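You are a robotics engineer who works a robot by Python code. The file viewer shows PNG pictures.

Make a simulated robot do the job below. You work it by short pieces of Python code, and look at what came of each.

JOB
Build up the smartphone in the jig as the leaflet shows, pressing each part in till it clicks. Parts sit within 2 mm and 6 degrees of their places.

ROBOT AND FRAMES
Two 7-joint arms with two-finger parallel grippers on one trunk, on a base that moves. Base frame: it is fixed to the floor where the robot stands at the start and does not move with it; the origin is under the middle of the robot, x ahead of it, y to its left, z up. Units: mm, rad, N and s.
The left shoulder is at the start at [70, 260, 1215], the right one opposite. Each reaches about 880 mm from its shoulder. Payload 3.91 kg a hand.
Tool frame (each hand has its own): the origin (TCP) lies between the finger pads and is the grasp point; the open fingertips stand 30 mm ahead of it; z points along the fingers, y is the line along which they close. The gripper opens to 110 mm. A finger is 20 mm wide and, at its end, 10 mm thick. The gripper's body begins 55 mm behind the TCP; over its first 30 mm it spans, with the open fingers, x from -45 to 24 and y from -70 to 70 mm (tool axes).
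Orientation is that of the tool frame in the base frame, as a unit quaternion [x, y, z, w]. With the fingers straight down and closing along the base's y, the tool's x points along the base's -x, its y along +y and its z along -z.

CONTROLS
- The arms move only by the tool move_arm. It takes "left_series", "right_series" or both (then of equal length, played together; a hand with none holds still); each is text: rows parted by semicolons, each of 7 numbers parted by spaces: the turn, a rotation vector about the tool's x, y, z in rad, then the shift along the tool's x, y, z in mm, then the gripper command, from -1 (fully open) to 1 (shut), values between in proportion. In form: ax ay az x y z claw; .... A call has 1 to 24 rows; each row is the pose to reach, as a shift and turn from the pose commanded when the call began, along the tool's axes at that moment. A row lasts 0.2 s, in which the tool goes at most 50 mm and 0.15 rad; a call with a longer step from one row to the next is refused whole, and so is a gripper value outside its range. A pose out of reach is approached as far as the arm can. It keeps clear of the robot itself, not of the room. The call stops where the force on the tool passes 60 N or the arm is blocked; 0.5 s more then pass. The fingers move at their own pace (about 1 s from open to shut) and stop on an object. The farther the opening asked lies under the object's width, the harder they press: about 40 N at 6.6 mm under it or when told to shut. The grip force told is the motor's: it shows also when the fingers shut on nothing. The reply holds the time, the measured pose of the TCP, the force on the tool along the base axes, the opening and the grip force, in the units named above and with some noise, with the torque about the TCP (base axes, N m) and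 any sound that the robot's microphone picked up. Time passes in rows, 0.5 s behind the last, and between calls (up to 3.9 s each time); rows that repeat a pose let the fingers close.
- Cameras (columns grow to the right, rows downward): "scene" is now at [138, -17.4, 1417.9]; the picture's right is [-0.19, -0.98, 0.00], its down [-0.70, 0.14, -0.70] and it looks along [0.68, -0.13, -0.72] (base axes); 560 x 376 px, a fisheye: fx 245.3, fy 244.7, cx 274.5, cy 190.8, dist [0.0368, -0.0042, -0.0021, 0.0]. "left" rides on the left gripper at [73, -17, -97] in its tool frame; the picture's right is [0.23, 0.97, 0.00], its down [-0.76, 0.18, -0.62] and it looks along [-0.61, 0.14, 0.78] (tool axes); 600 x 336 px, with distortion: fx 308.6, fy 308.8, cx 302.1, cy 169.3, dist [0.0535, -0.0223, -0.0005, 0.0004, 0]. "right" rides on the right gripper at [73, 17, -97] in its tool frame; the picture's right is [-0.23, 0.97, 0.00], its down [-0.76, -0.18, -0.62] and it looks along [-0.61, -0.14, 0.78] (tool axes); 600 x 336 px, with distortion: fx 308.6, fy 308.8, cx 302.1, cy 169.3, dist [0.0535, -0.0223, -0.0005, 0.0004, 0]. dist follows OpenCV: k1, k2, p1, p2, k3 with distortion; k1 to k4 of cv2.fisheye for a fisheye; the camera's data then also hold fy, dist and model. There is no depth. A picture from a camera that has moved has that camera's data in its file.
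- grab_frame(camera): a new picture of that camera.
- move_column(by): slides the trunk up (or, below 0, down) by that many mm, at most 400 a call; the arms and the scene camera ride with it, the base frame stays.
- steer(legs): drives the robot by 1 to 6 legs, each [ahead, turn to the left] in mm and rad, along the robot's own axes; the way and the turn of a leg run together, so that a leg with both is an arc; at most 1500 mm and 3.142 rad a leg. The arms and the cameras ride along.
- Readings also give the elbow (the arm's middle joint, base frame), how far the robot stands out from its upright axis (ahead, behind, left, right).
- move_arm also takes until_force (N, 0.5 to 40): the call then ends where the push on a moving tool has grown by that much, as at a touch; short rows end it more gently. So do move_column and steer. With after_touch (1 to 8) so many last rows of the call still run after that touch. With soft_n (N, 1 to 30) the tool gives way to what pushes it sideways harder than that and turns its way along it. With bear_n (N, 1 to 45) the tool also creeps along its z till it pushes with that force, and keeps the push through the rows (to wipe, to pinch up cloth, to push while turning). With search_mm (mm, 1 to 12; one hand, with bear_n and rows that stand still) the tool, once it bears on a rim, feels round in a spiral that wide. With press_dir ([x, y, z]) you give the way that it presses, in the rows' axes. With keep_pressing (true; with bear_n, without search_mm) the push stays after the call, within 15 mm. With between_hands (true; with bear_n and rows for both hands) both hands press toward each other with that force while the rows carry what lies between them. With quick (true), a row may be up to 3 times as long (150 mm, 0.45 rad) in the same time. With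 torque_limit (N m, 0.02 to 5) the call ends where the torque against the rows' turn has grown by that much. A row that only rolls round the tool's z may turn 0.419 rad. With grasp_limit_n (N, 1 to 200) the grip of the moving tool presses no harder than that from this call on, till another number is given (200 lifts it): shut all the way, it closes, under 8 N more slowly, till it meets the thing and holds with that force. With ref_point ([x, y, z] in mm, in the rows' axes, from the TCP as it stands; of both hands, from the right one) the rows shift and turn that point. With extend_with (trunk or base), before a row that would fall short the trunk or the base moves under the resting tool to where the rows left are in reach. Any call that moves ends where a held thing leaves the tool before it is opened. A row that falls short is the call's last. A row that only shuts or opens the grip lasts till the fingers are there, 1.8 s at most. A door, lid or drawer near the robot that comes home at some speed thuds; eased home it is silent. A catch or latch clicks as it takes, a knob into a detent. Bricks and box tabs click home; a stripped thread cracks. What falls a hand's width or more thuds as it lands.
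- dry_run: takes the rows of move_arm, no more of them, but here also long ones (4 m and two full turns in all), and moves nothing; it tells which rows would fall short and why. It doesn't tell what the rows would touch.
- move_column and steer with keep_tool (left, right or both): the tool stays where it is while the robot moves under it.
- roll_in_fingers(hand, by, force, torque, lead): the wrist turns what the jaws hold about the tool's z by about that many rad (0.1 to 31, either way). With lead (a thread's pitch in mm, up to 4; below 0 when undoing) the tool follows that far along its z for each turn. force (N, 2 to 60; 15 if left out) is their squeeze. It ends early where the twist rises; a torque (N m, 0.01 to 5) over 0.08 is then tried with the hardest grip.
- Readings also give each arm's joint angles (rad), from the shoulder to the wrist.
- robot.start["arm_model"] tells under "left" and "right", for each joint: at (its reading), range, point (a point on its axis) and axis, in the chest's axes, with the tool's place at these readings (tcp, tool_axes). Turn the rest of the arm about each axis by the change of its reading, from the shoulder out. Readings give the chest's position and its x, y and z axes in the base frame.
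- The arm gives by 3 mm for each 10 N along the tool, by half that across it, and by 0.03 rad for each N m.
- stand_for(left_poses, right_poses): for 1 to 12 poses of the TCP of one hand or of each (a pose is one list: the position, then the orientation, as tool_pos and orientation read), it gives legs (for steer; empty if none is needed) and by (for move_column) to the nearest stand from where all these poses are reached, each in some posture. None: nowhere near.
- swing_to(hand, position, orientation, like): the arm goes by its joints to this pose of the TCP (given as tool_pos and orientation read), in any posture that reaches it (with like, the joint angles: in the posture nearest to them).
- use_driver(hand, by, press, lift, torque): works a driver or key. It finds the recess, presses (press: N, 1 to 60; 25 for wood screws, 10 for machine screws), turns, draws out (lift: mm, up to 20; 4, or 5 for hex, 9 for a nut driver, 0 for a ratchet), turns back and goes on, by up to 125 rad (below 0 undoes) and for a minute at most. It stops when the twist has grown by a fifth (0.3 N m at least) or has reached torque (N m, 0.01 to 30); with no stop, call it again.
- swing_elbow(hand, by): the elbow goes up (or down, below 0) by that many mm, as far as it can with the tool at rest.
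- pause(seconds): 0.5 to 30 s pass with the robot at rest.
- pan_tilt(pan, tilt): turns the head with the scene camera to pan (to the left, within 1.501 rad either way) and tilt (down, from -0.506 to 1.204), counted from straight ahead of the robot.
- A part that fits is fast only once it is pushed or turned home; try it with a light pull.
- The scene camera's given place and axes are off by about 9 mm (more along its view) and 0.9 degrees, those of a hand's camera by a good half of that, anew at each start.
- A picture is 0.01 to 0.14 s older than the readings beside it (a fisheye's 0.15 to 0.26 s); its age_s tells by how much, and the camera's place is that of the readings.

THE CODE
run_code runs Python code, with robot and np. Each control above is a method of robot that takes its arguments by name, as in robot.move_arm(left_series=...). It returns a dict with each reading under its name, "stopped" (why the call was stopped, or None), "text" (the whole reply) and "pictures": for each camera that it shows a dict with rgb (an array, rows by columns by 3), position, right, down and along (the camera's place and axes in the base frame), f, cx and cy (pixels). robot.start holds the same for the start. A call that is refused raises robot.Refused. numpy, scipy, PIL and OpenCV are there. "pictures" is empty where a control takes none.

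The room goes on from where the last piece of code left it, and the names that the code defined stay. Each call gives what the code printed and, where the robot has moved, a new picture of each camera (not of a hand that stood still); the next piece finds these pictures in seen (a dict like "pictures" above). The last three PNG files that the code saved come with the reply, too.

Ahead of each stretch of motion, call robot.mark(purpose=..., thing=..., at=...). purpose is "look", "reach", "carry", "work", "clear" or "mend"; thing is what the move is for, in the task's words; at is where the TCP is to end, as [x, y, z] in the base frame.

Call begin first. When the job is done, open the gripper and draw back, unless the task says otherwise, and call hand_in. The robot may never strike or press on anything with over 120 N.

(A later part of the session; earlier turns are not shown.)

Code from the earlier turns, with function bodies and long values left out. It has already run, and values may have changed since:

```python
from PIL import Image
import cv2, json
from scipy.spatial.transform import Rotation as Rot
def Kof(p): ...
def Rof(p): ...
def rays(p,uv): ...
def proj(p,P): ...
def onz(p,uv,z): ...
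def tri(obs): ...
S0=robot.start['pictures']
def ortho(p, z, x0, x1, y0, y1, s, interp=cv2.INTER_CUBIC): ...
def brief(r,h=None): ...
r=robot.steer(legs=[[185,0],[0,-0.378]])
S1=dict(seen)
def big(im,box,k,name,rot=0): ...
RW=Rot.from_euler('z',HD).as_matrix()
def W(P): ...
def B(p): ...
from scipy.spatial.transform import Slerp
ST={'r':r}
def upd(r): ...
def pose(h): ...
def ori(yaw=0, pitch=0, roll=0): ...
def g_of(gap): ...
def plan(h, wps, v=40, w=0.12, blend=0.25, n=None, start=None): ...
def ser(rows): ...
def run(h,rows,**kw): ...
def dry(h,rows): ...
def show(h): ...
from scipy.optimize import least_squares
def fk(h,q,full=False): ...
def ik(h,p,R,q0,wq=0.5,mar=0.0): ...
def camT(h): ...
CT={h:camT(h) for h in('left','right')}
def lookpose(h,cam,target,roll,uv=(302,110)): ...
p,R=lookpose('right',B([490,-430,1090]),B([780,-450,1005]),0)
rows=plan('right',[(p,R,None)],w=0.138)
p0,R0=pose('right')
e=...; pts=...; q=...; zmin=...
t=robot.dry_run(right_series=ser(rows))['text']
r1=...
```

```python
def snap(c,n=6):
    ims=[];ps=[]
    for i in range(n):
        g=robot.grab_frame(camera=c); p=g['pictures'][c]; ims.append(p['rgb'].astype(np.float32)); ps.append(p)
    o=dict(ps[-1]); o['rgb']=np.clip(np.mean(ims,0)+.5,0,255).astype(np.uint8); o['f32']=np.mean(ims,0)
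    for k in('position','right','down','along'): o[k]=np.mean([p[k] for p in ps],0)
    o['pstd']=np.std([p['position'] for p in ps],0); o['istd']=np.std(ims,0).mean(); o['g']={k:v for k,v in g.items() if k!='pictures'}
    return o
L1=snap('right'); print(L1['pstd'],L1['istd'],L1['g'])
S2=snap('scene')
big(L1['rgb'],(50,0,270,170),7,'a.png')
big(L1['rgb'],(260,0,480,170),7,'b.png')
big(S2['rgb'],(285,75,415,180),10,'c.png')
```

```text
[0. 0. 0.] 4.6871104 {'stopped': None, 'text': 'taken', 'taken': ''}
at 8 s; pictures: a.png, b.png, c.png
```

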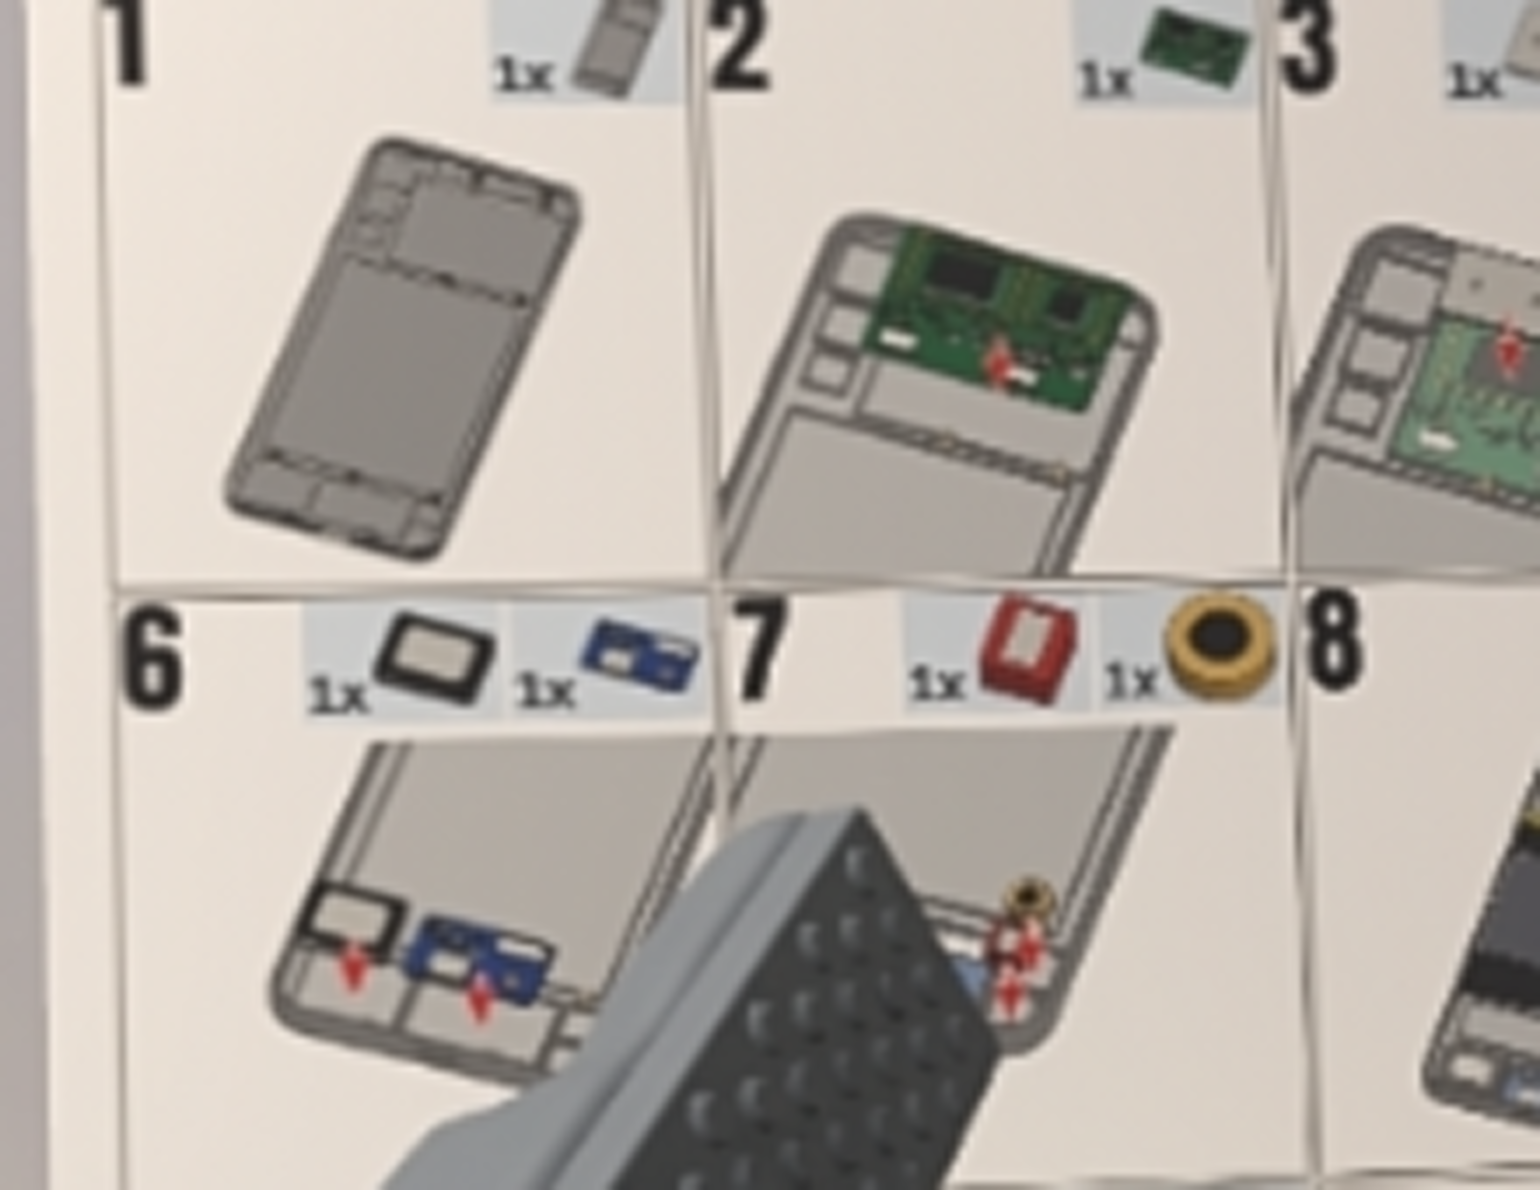

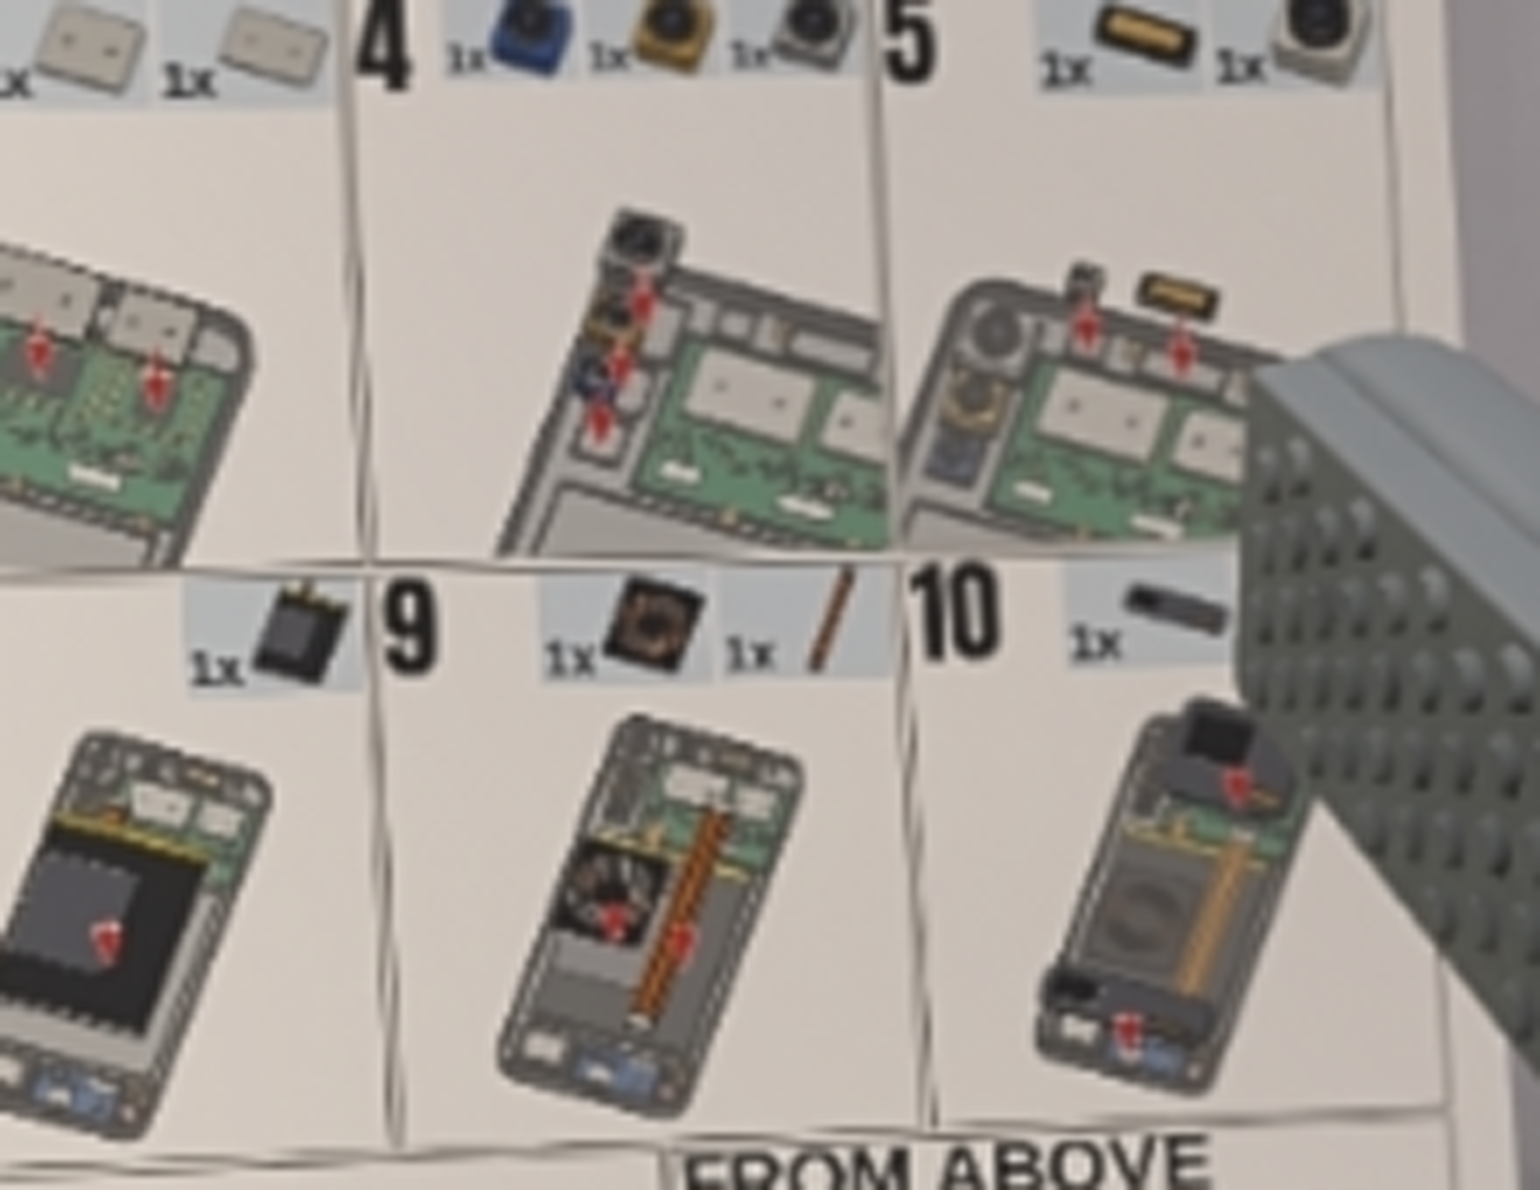

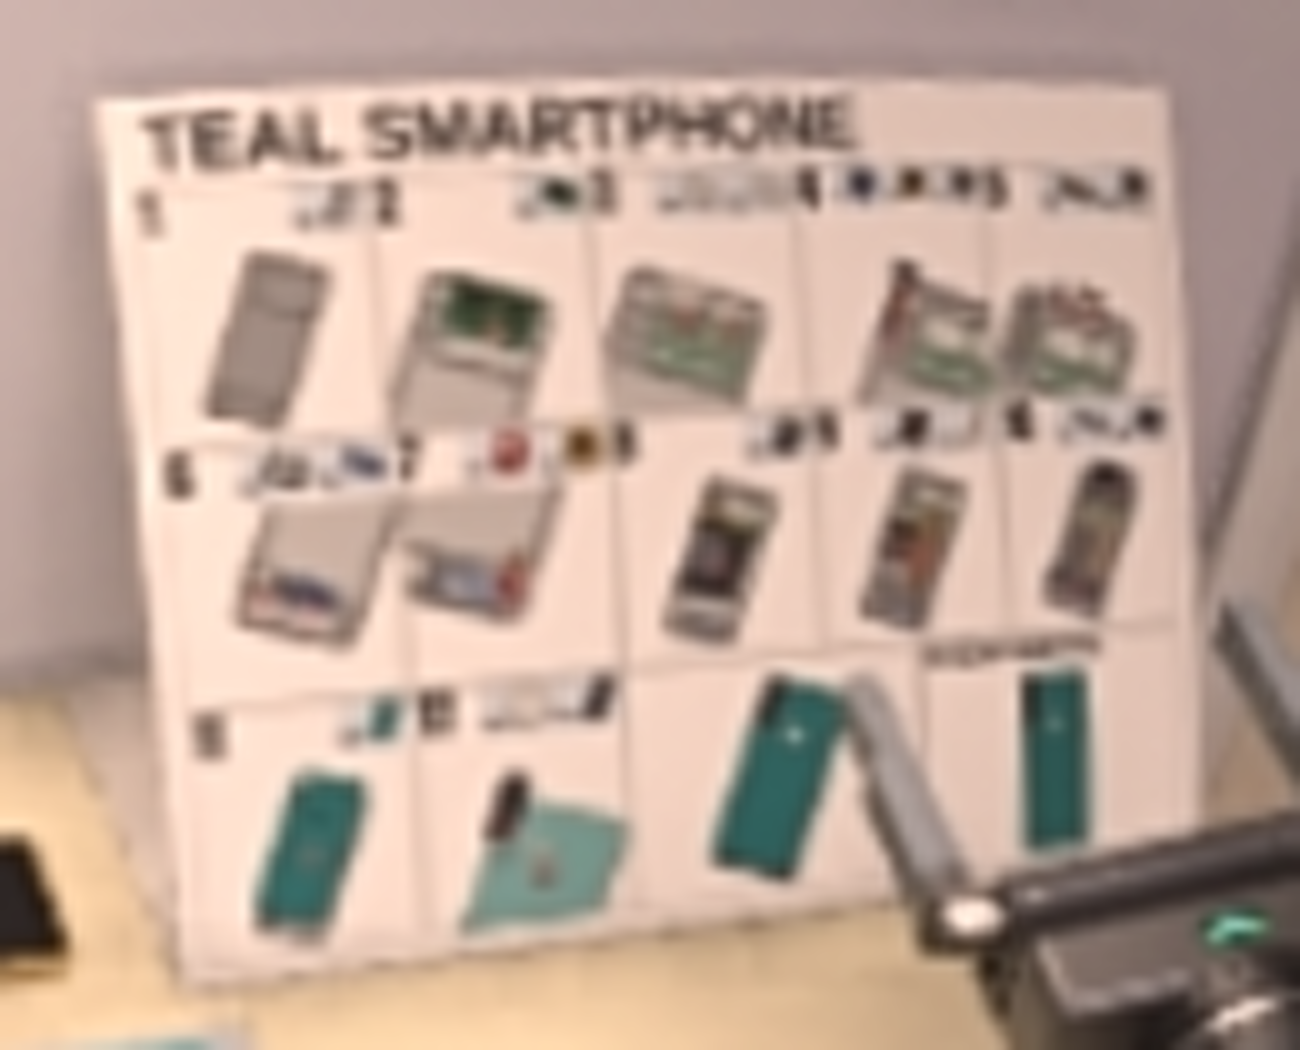

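```python
def sc(x,y): return (285+x/10-.45,75+y/10-.45)
obs={'x23_67':[(L1,(50+1292/7-.4,580/7-.4)),(S2,sc(612,425))],
 'x12_67':[(L1,(50+718/7-.4,585/7-.4)),(S2,sc(390,437))],
 'x45':[(L1,(260+898/7-.4,555/7-.4)),(S2,sc(1000,400))],
 'fp':[(L1,(305,196)),(S2,sc(794,733))],
 'r':[(L1,(260+1445/7,1108/7)),(S2,sc(1180,620))],
 'l':[(L1,(50+113/7,592/7)),(S2,sc(150,445))]}
X=[]
for k,o in obs.items():
    x,e=tri(o); X.append(W(x)); print(k,W(x),e)
X=np.array(X); A=np.c_[X[:,1],X[:,2]-1000,np.ones(len(X))]; co=np.linalg.lstsq(A,X[:,0],rcond=None)[0]; print(co)
```

```text
x23_67 [ 791.21 -386.63 1031.67] [array([ 0.7, -1.5]), array([-0.2,  0.4])]
x12_67 [ 797.39 -309.77 1029.16] [array([ 0.2, -0.7]), array([-0.1,  0.2])]
x45 [ 785.43 -534.36 1037.13] [array([ 4.4, -4.6]), array([-1.1,  1. ])]
fp [ 731.41 -448.84  940.83] [array([ 0.2, -1.1]), array([-0. ,  0.3])]
r [ 715.2  -585.07  986.45] [array([ 6.3, -5.5]), array([-1.3,  1.2])]
l [ 804.92 -230.1  1027.24] [array([ 0.5, -1.7]), array([-0.1,  0.5])]
[  0.14   0.65 824.62]
at 8 s; pictures: none, as the robot has not moved
```

```python
LN=np.array([-1,0,0.3]); LN/=np.linalg.norm(LN); LP=np.array([735,-450,860.])
def onleaf(p,uv):
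    d=rays(p,[uv])[0]@RW; c=W(p['position']); return c+d*((LP-c)@LN)/(d@LN)
def tips(p,R): return [W(p+R@np.array([x,y,30])) for x in(-10,10) for y in(-65,65)]
tg=onleaf(L1,(368,118)); print(tg)
cam=tg+195*np.array([-0.945,0.08,0.32])
p,R=lookpose('right',B(cam),B(tg),0,uv=(302,105))
print(W(p),[round((x-LP)@LN) for x in tips(p,R)])
rows=plan('right',[(p,R,None)],v=30)
t=robot.dry_run(right_series=ser(rows))['text']; print(t)
if t.startswith('every') and min((x-LP)@LN for x in tips(p,R))>38:
    robot.mark(purpose="look",thing="leaflet",at=list(map(float,p)))
    run('right',rows); show('right'); L2=snap('right',8)
    big(L2['rgb'],(130,0,480,230),4.5,'a.png')
```

```text
[ 776.44 -513.17  998.14]
[ 699.86 -506.07 1000.05] [32, 54, 39, 62]
every row is in reach
at 8 s; pictures: scene
```

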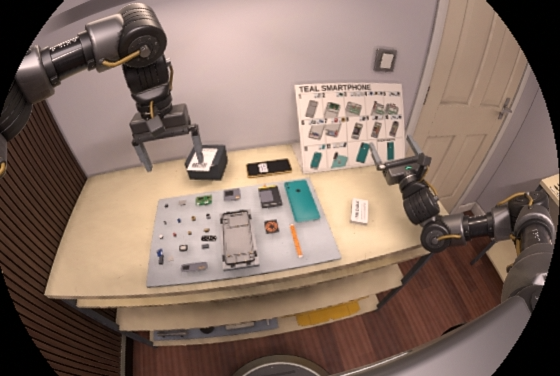

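```python
cam=tg+197*np.array([-0.945,-0.08,0.32])
p,R=lookpose('right',B(cam),B(tg),0,uv=(302,105))
print(W(p),[round((x-LP)@LN) for x in tips(p,R)])
rows=plan('right',[(p,R,None)],v=30)
t=robot.dry_run(right_series=ser(rows))['text']; print(t)
if t.startswith('every') and min((x-LP)@LN for x in tips(p,R))>38:
    robot.mark(purpose="look",thing="leaflet",at=list(map(float,p)))
    run('right',rows); show('right'); L2=snap('right',8)
    big(L2['rgb'],(130,0,480,230),4.5,'a.png')
```

```text
[ 697.86 -519.21 1000.69] [43, 46, 52, 54]
every row is in reach
right W [ 699.06 -517.54 1000.8 ] ypr [-52.75  74.91 123.4 ] F [0.3, -0.1, -0.4] gap 110.3 gf 0.1 stop None t 10.2 q [1.155, 1.04, -1.913, 1.272, 0.88, -0.18, -1.829]
at 10 s; pictures: scene, right, a.png
```

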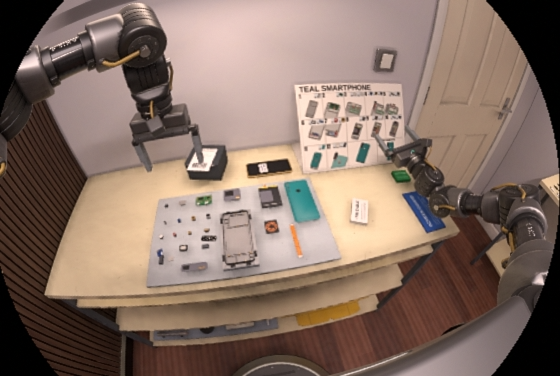

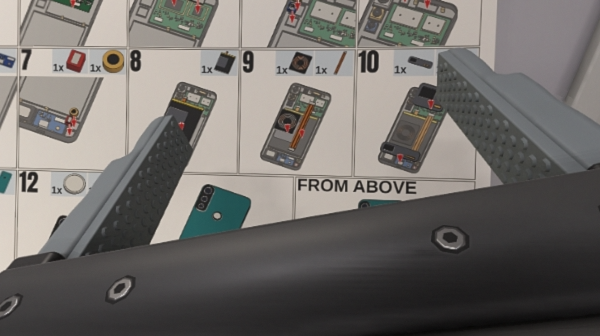

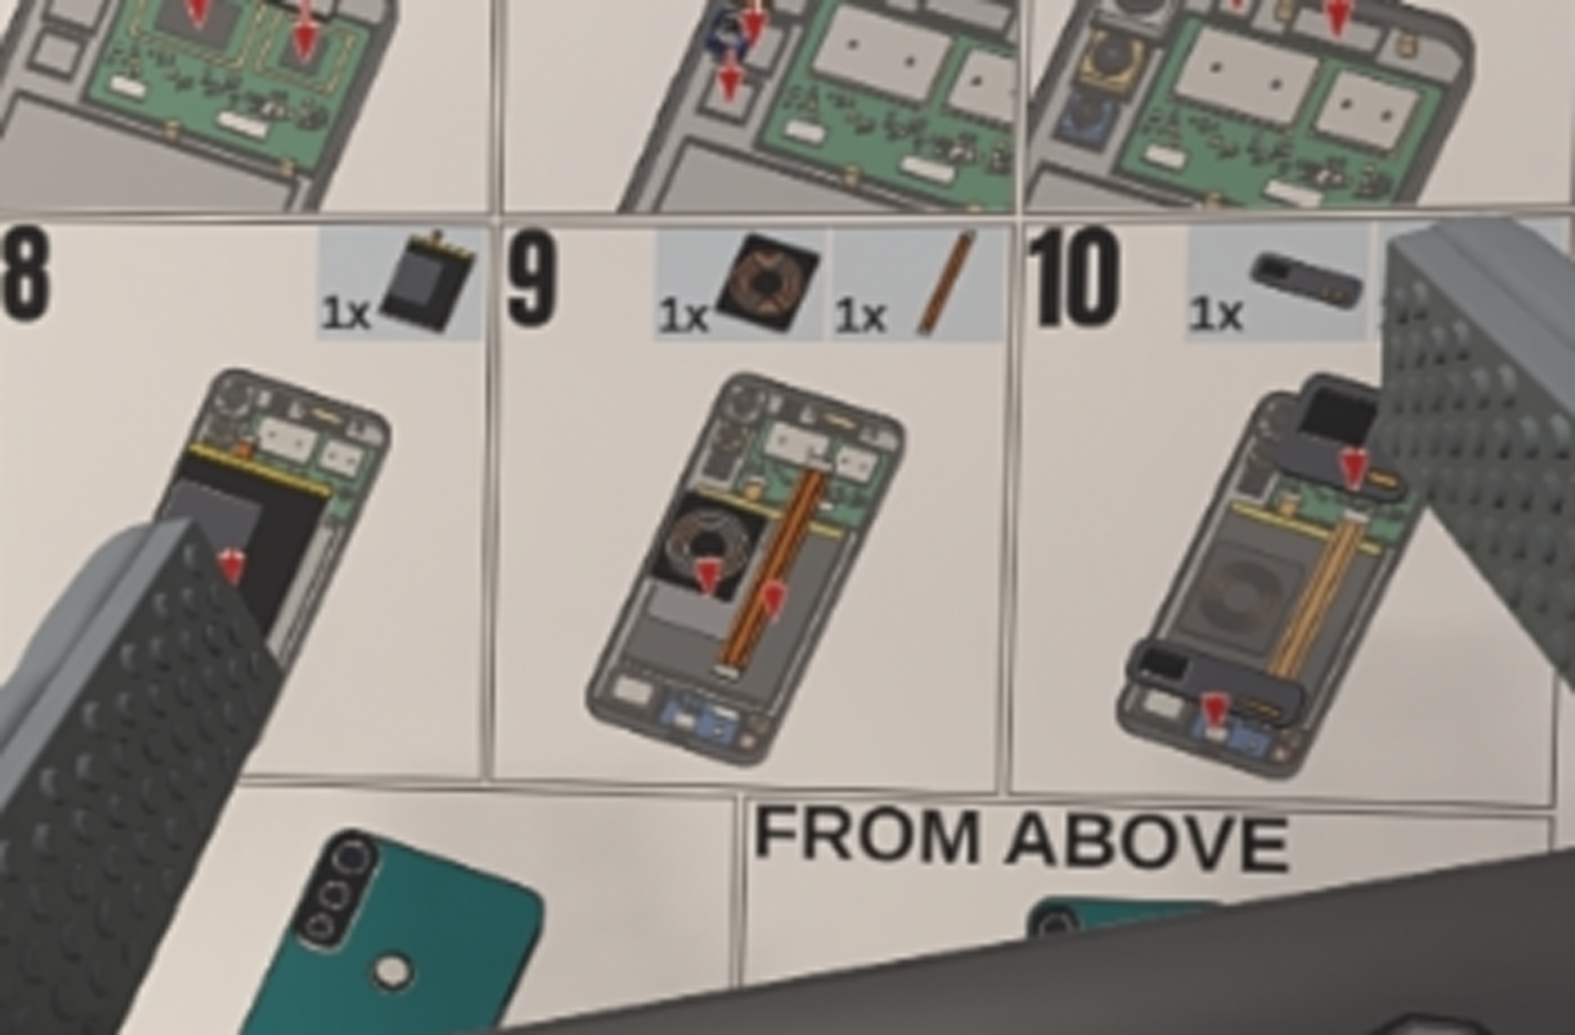

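```python
big(L2['rgb'],(0,40,135,150),10,'a.png')
big(L2['rgb'],(250,75,460,180),7.5,'b.png')
big(L1['rgb'],(150,160,350,250),7.5,'c.png')
print(tri([(L1,(305,196)),(L2,(217,215.5))]))
print(W(tri([(L1,(305,196)),(L2,(217,215.5))])[0]),W(tri([(L1,(260+898/7-.4,555/7-.4)),(L2,(130+1022/4.5-.4,217/4.5-.4))])[0]))
```

```text
(array([ 726.92, -702.07,  920.43]), [array([-0.4, -1.1]), array([0.4, 1.7])])
[ 763.98 -450.95  920.43] [ 831.61 -546.87 1024.8 ]
at 10 s; pictures: a.png, b.png, c.png
```

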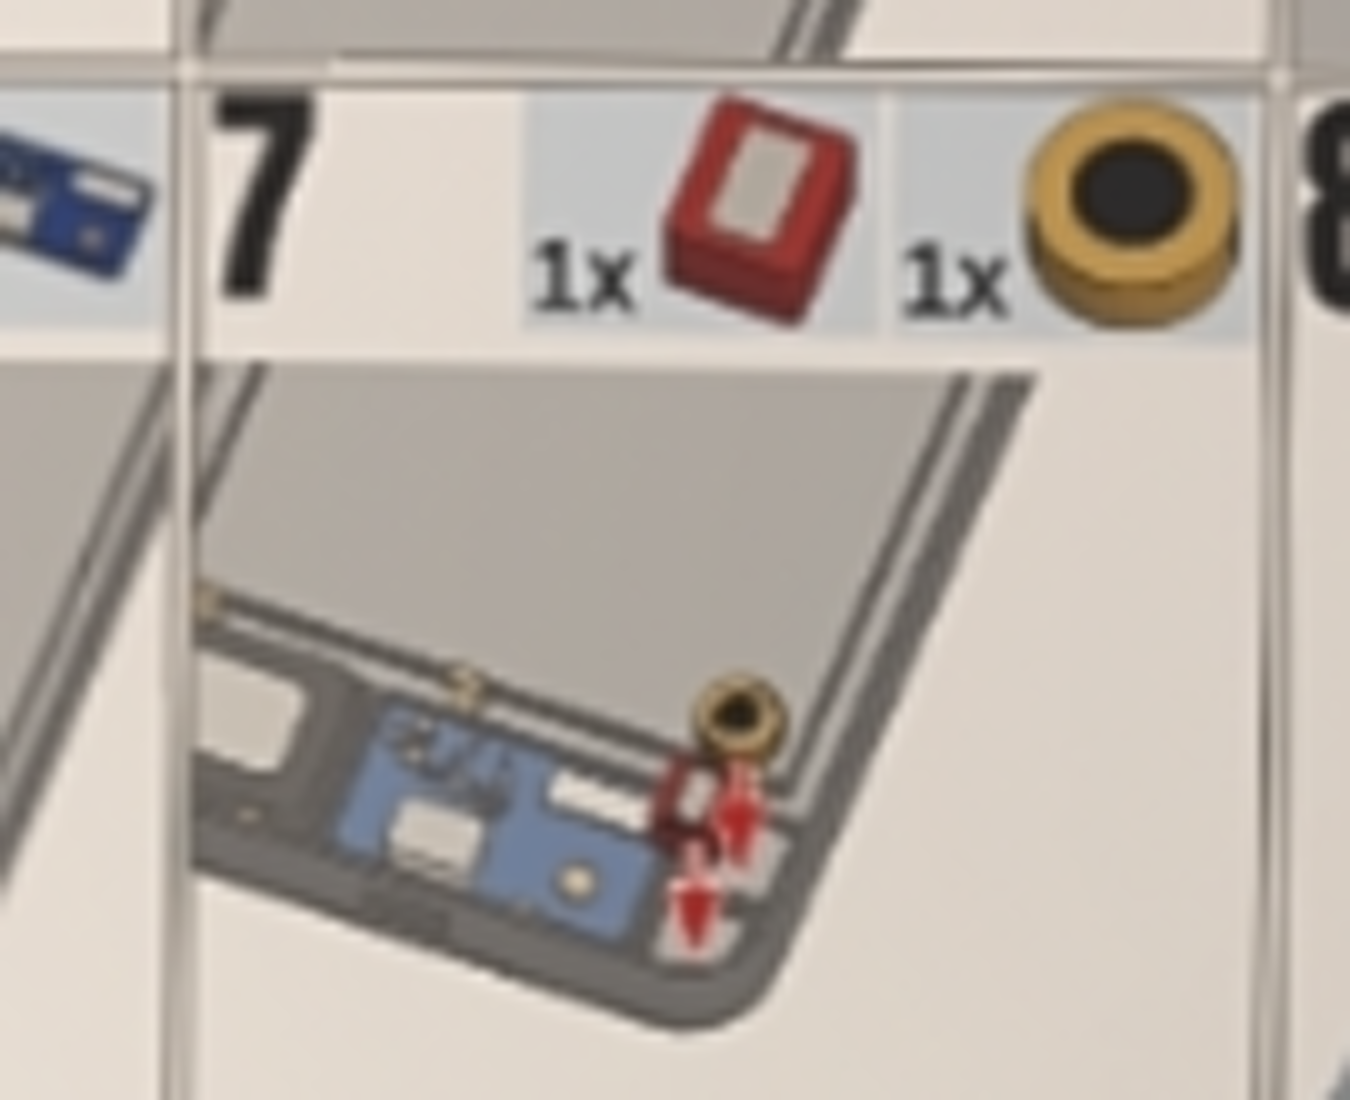

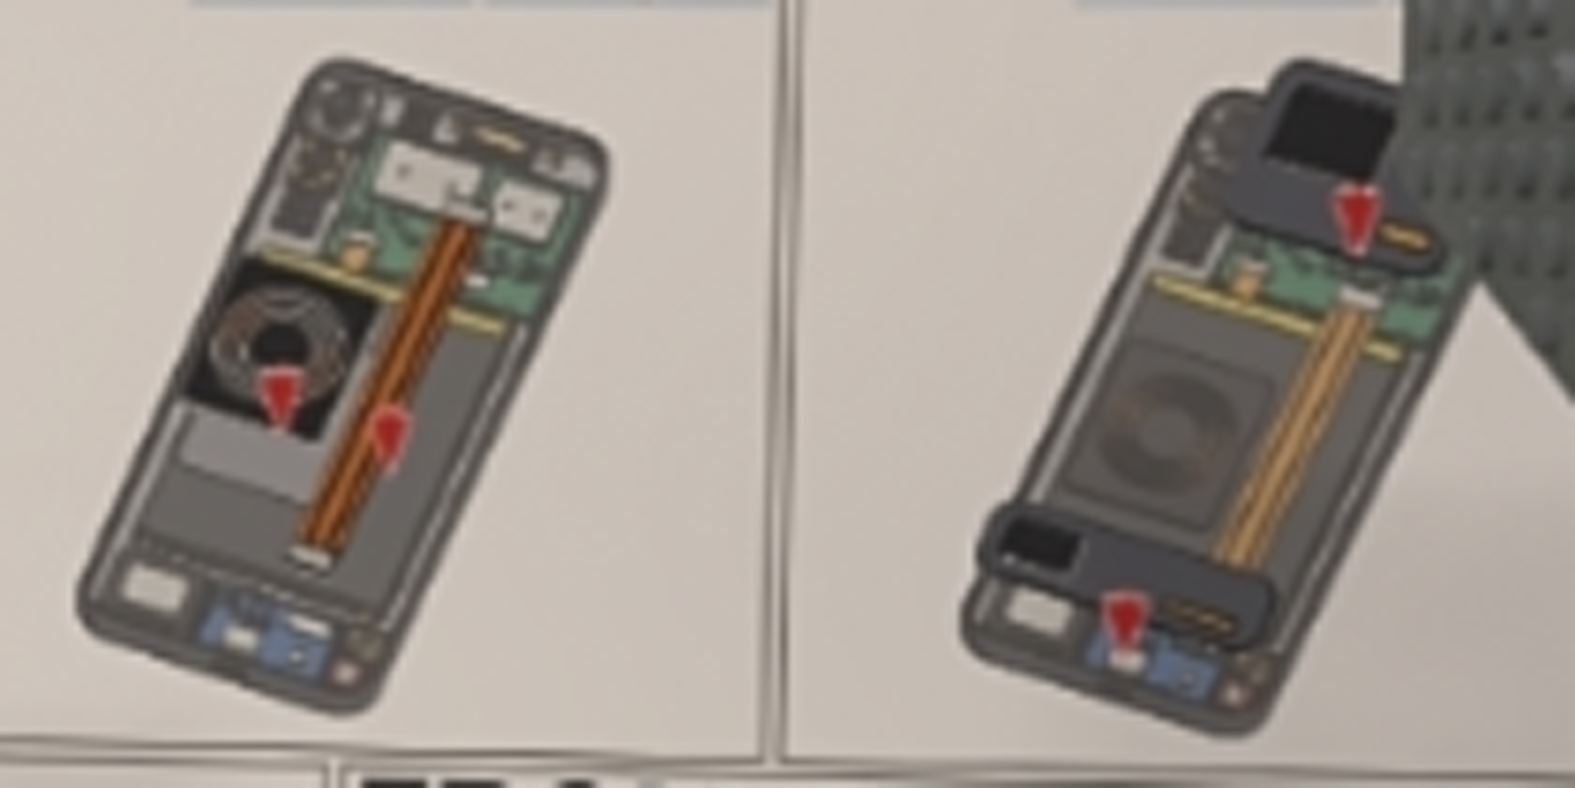

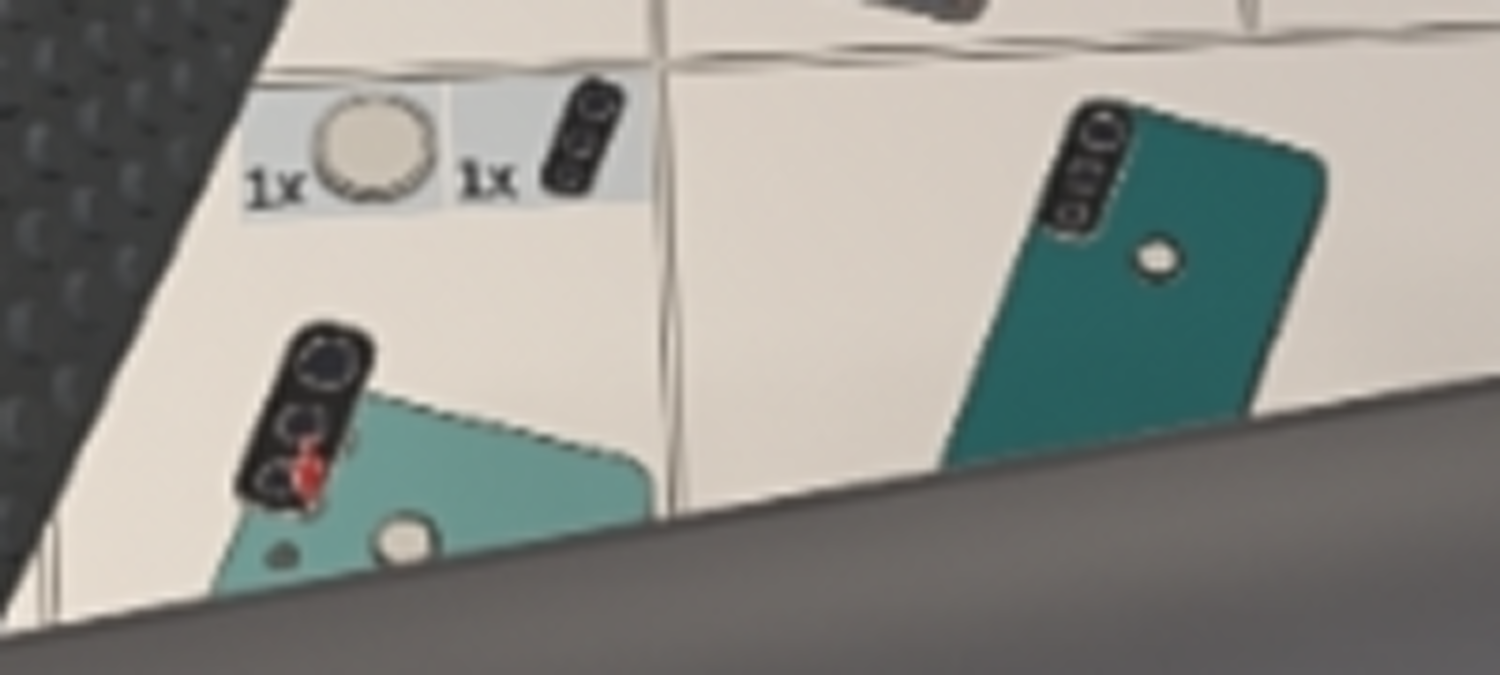

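```python
LA=snap('left',10)
def nomT(h):
    s=1 if h=='right' else -1
    t=np.array([73,17*s,-97.]); z=np.array([-0.61,-0.14*s,0.78]); x=np.array([-0.23*s,0.97,0]); 
    return t,CT[h][1]
def toolcam(h,T=None):
    t,R=T or nomT(h); p=dict(S1[h]); p['position']=t; p['right'],p['down'],p['along']=R.T; return p
def overlay(im,box,k,pts,name=None,lines=()):
    x0,y0,x1,y1=box
    a=cv2.resize(im[y0:y1,x0:x1],None,fx=k,fy=k,interpolation=cv2.INTER_CUBIC).copy()
    f=lambda q:(int(round((q[0]-x0+.5)*k-.5)),int(round((q[1]-y0+.5)*k-.5)))
    for q in pts: cv2.circle(a,f(q),3,(255,0,0),-1)
    for L in lines:
        for i in range(len(L)-1): cv2.line(a,f(L[i]),f(L[i+1]),(255,0,255),1,cv2.LINE_AA)
    if name: Image.fromarray(a).save(name)
    return a
ims=[]
for h,P in (('right',L1),('left',LA)):
    pts=proj(toolcam(h),[[x,y,30] for x in(-10,10) for y in(-55,55,-65,65)]); print(h,pts)
    bx=[(130,95,210,175),(410,35,490,115)] if h=='right' else [(120,70,200,150),(385,120,465,200)]
    ims.append(np.hstack([overlay(P['rgb'],b,9,pts) for b in bx]))
Image.fromarray(np.vstack(ims)).save('a.png')
```

```text
right [[202.62 162.39]
 [422.73 119.86]
 [184.55 165.82]
 [445.6  115.37]
 [184.64 129.74]
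 [423.54  79.16]
 [165.16 133.7 ]
 [448.61  73.66]]
left [[181.35 120.29]
 [401.39 162.85]
 [158.52 115.8 ]
 [419.48 166.28]
 [180.59  79.63]
 [419.38 130.2 ]
 [155.57  74.14]
 [438.88 134.16]]
at 10 s; pictures: a.png
```

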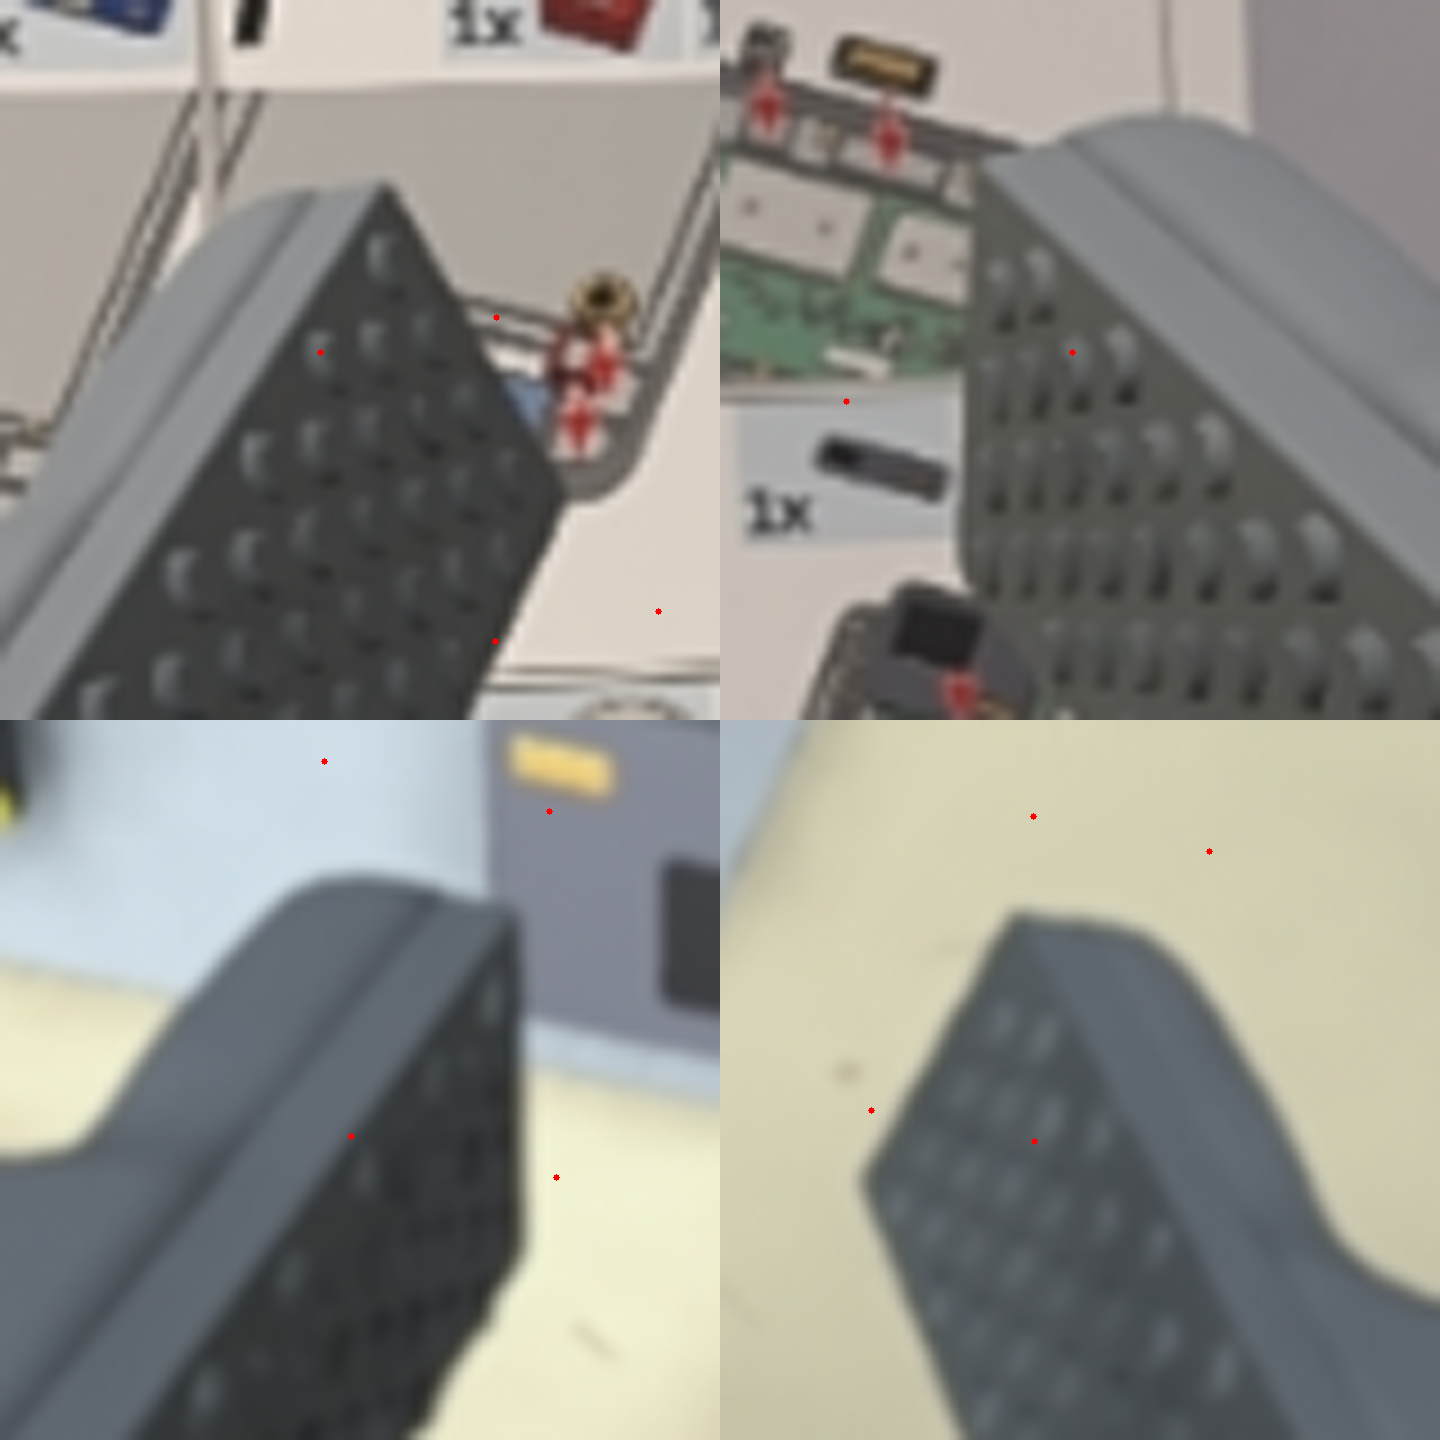

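```python
FO={'right':[((10,-55.1,30),(172.3,114.8)),((-10,-55.1,30),(192.4,148.9)),((10,55.1,30),(437.8,52.1)),((-10,55.1,30),(435.8,96.7))],
    'left':[((10,-55,30),(177.1,90.4)),((-10,-55,30),(178.1,128.9)),((10,55,30),(417.1,140.6)),((-10,55,30),(400.1,170.9))]}
def mountT(h,x):
    t,R=nomT(h); return t+x[:3],R@Rot.from_rotvec(x[3:6]).as_matrix()
MX={}
for h in FO:
    def f(x):
        p=toolcam(h,mountT(h,x)); return np.r_[(proj(p,[a for a,b in FO[h]])-np.array([b for a,b in FO[h]])).ravel()/0.4,x[:3]/5,x[3:]/0.009]
    s=least_squares(f,np.zeros(6),x_scale=[1,1,1,.005,.005,.005]); MX[h]=s.x; print(h,s.x[:3],np.degrees(s.x[3:]),s.fun[:8]*.4)
```

```text
right [-9.97 -3.56  8.29] [-1.29  0.37  0.93] [-0.42 -1.25  1.    1.18 -0.07 -1.16 -0.4   1.47]
left [4.5  0.81 4.08] [-0.52 -0.21 -0.17] [ 0.04 -0.54  0.19  0.66  0.36 -0.76 -0.64  0.75]
at 10 s; pictures: none, as the robot has not moved
```

```python
VIEWS=[]
def view(h,n=8,name=None):
    p=snap(h,n); p['hand']=h
    # tool pose consistent with the reported camera pose
    p['tp'],p['tR']=pose(h); p['gap']=ST[h+'_finger_gap']; p['name']=name
    VIEWS.append(p); return p
def go(h,wps,purpose,thing,v=40,w=0.125,check=True,**kw):
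    rows=plan(h,wps,v=v,w=w)
    if check:
        t=robot.dry_run(**{h+'_series':ser(rows)})['text']
        if not t.startswith('every'): print('NOT MOVED:',t); return None
    last=[x[0] for x in wps if x[0] is not None]
    robot.mark(purpose=purpose,thing=thing,at=[float(a) for a in (last[-1] if last else pose(h)[0])])
    r=run(h,rows,**kw); show(h); return r
Rm=Slerp([0,1],Rot.from_matrix([pose('right')[1],ori(-180)]))(0.45).as_matrix()
go('right',[(B([610,-360,1010]),Rm,None),(B([590,-130,975]),ori(-180),None)],'look','parts right of the jig')
R1=view('right',name='R1'); big(R1['rgb'],(100,0,560,240),3.4,'a.png')
```

```text
right W [ 591.15 -129.57  973.4 ] ypr [179.76   0.27   0.18] F [0.6, -0.8, 0.2] gap 110.3 gf 0.1 stop None t 13.8 q [1.833, 0.194, -2.012, 1.391, -1.23, 0.318, -0.37]
at 14 s; pictures: scene, right, a.png
```

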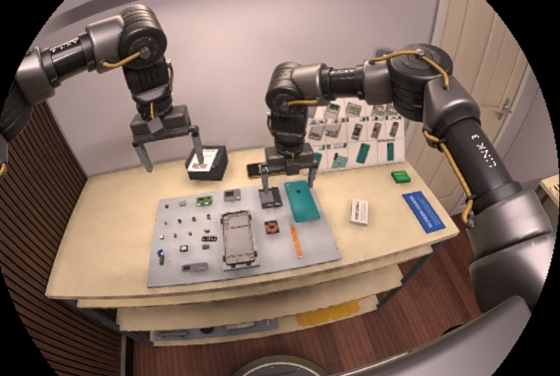

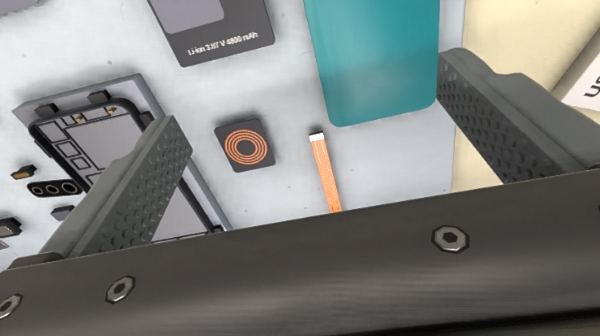

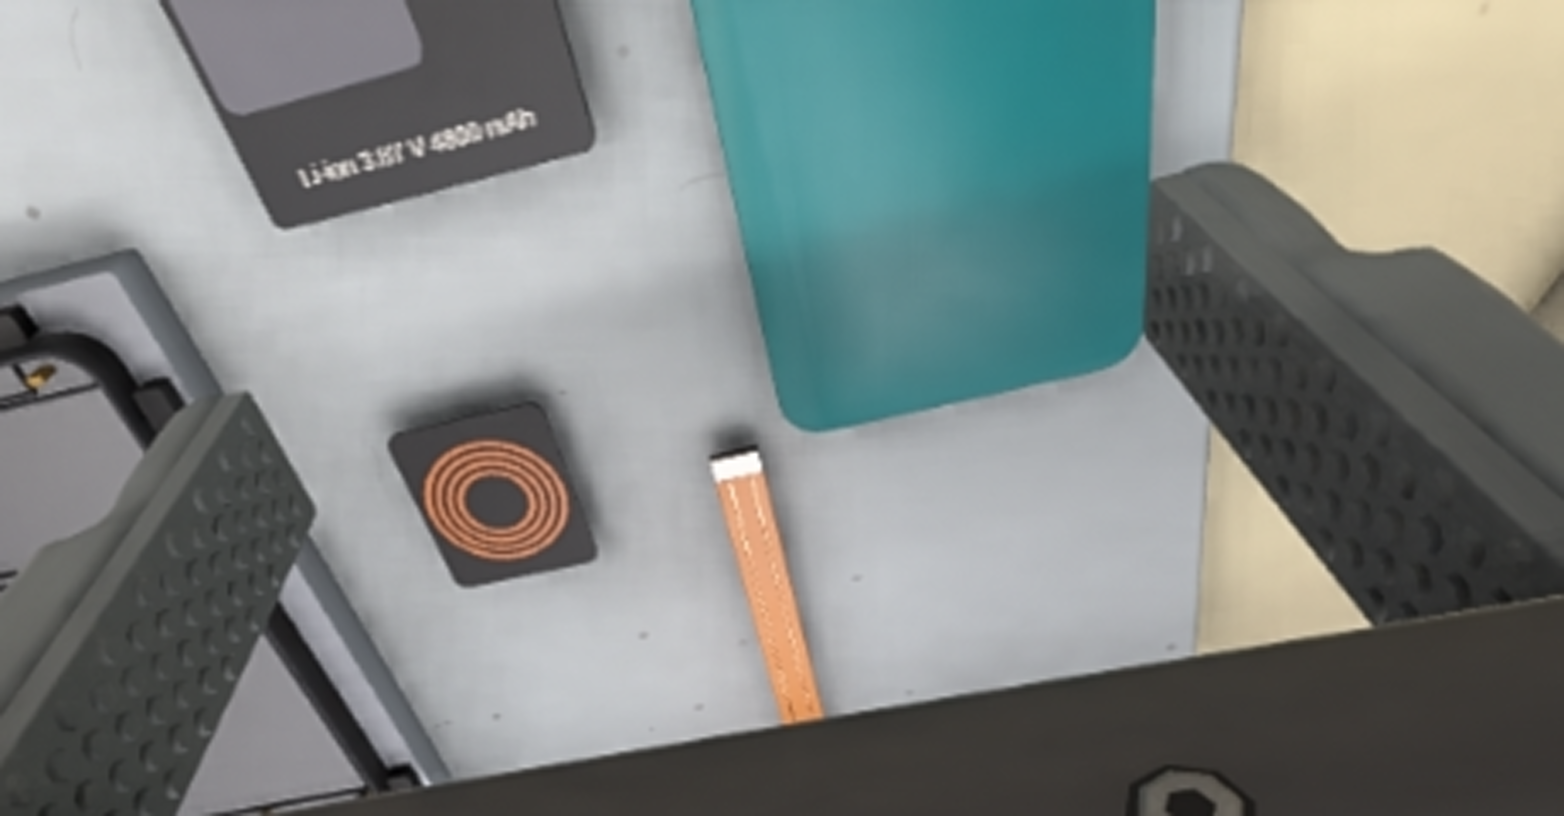

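```python
def ctof(p,tp,tR): return tR.T@(p['position']-tp),tR.T@Rof(p)
def quatR(q): return Rot.from_quat(q).as_matrix()
S0r,S0l,S1r,S1l=[dict(x) for x in (S0['right'],S0['left'],S1['right'],LA)]
for p,h,src in((S0r,'right',robot.start),(S0l,'left',robot.start),(S1r,'right',r),(S1l,'left',r),(L1,'right',r1)):
    p['hand']=h; p['tp']=np.array(src[h+'_tool_pos']); p['tR']=quatR(src[h+'_orientation'])
for p in (S0r,S1r,L1,R1,S0l,S1l):
    t,R=ctof(p,p['tp'],p['tR']); print(p['hand'],t,Rot.from_matrix(CT[p['hand']][1].T@R).as_rotvec()*1000)
NOM={'right':(np.array([73,17,-97.]),CT['right'][1]),'left':(np.array([73,-17,-97.]),CT['left'][1])}
def toolof(p):
    t,Rc=NOM[p['hand']]; R=Rof(p)@Rc.T; return p['position']-R@t,R
def cal(p,x=None):
    # corrected camera, expressed in the bench frame W
    h=p['hand']; x=MX[h] if x is None else x; P,R=toolof(p); t,Rc=NOM[h]
    o=dict(p); o['position']=W(P+R@(t+x[:3])); o['right'],o['down'],o['along']=(RW.T@R@Rc@Rot.from_rotvec(x[3:6]).as_matrix()).T
    return o
print('coil',tri([(cal(S0r),(296,187)),(cal(S1r),(400.5,106.5)),(cal(R1),(245.5,147))]))
big(S1r['rgb'],(330,0,600,190),5.5,'a.png'); big(R1['rgb'],(0,60,240,260),6,'b.png'); big(S0r['rgb'],(250,120,490,230),6,'c.png')
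```

```text
right [ 72.9   18.2  -99.77] [ 1.35 -2.07  0.73]
right [ 73.27  17.74 -98.21] [0. 0. 0.]
right [ 74.01  17.54 -95.51] [-0.28 -1.45  1.27]
right [ 72.82  18.64 -98.3 ] [-0.4  -0.92  0.33]
left [ 74.07 -17.05 -96.5 ] [ 0.71 -0.53 -5.42]
left [ 73.87 -15.05 -98.1 ] [ 1.8   0.02 -1.21]
coil (array([532.3 , -71.91, 874.75]), [array([-1.2, -0.2]), array([-0. , -0.3]), array([-3.1,  0.6])])
at 14 s; pictures: a.png, b.png, c.png
```

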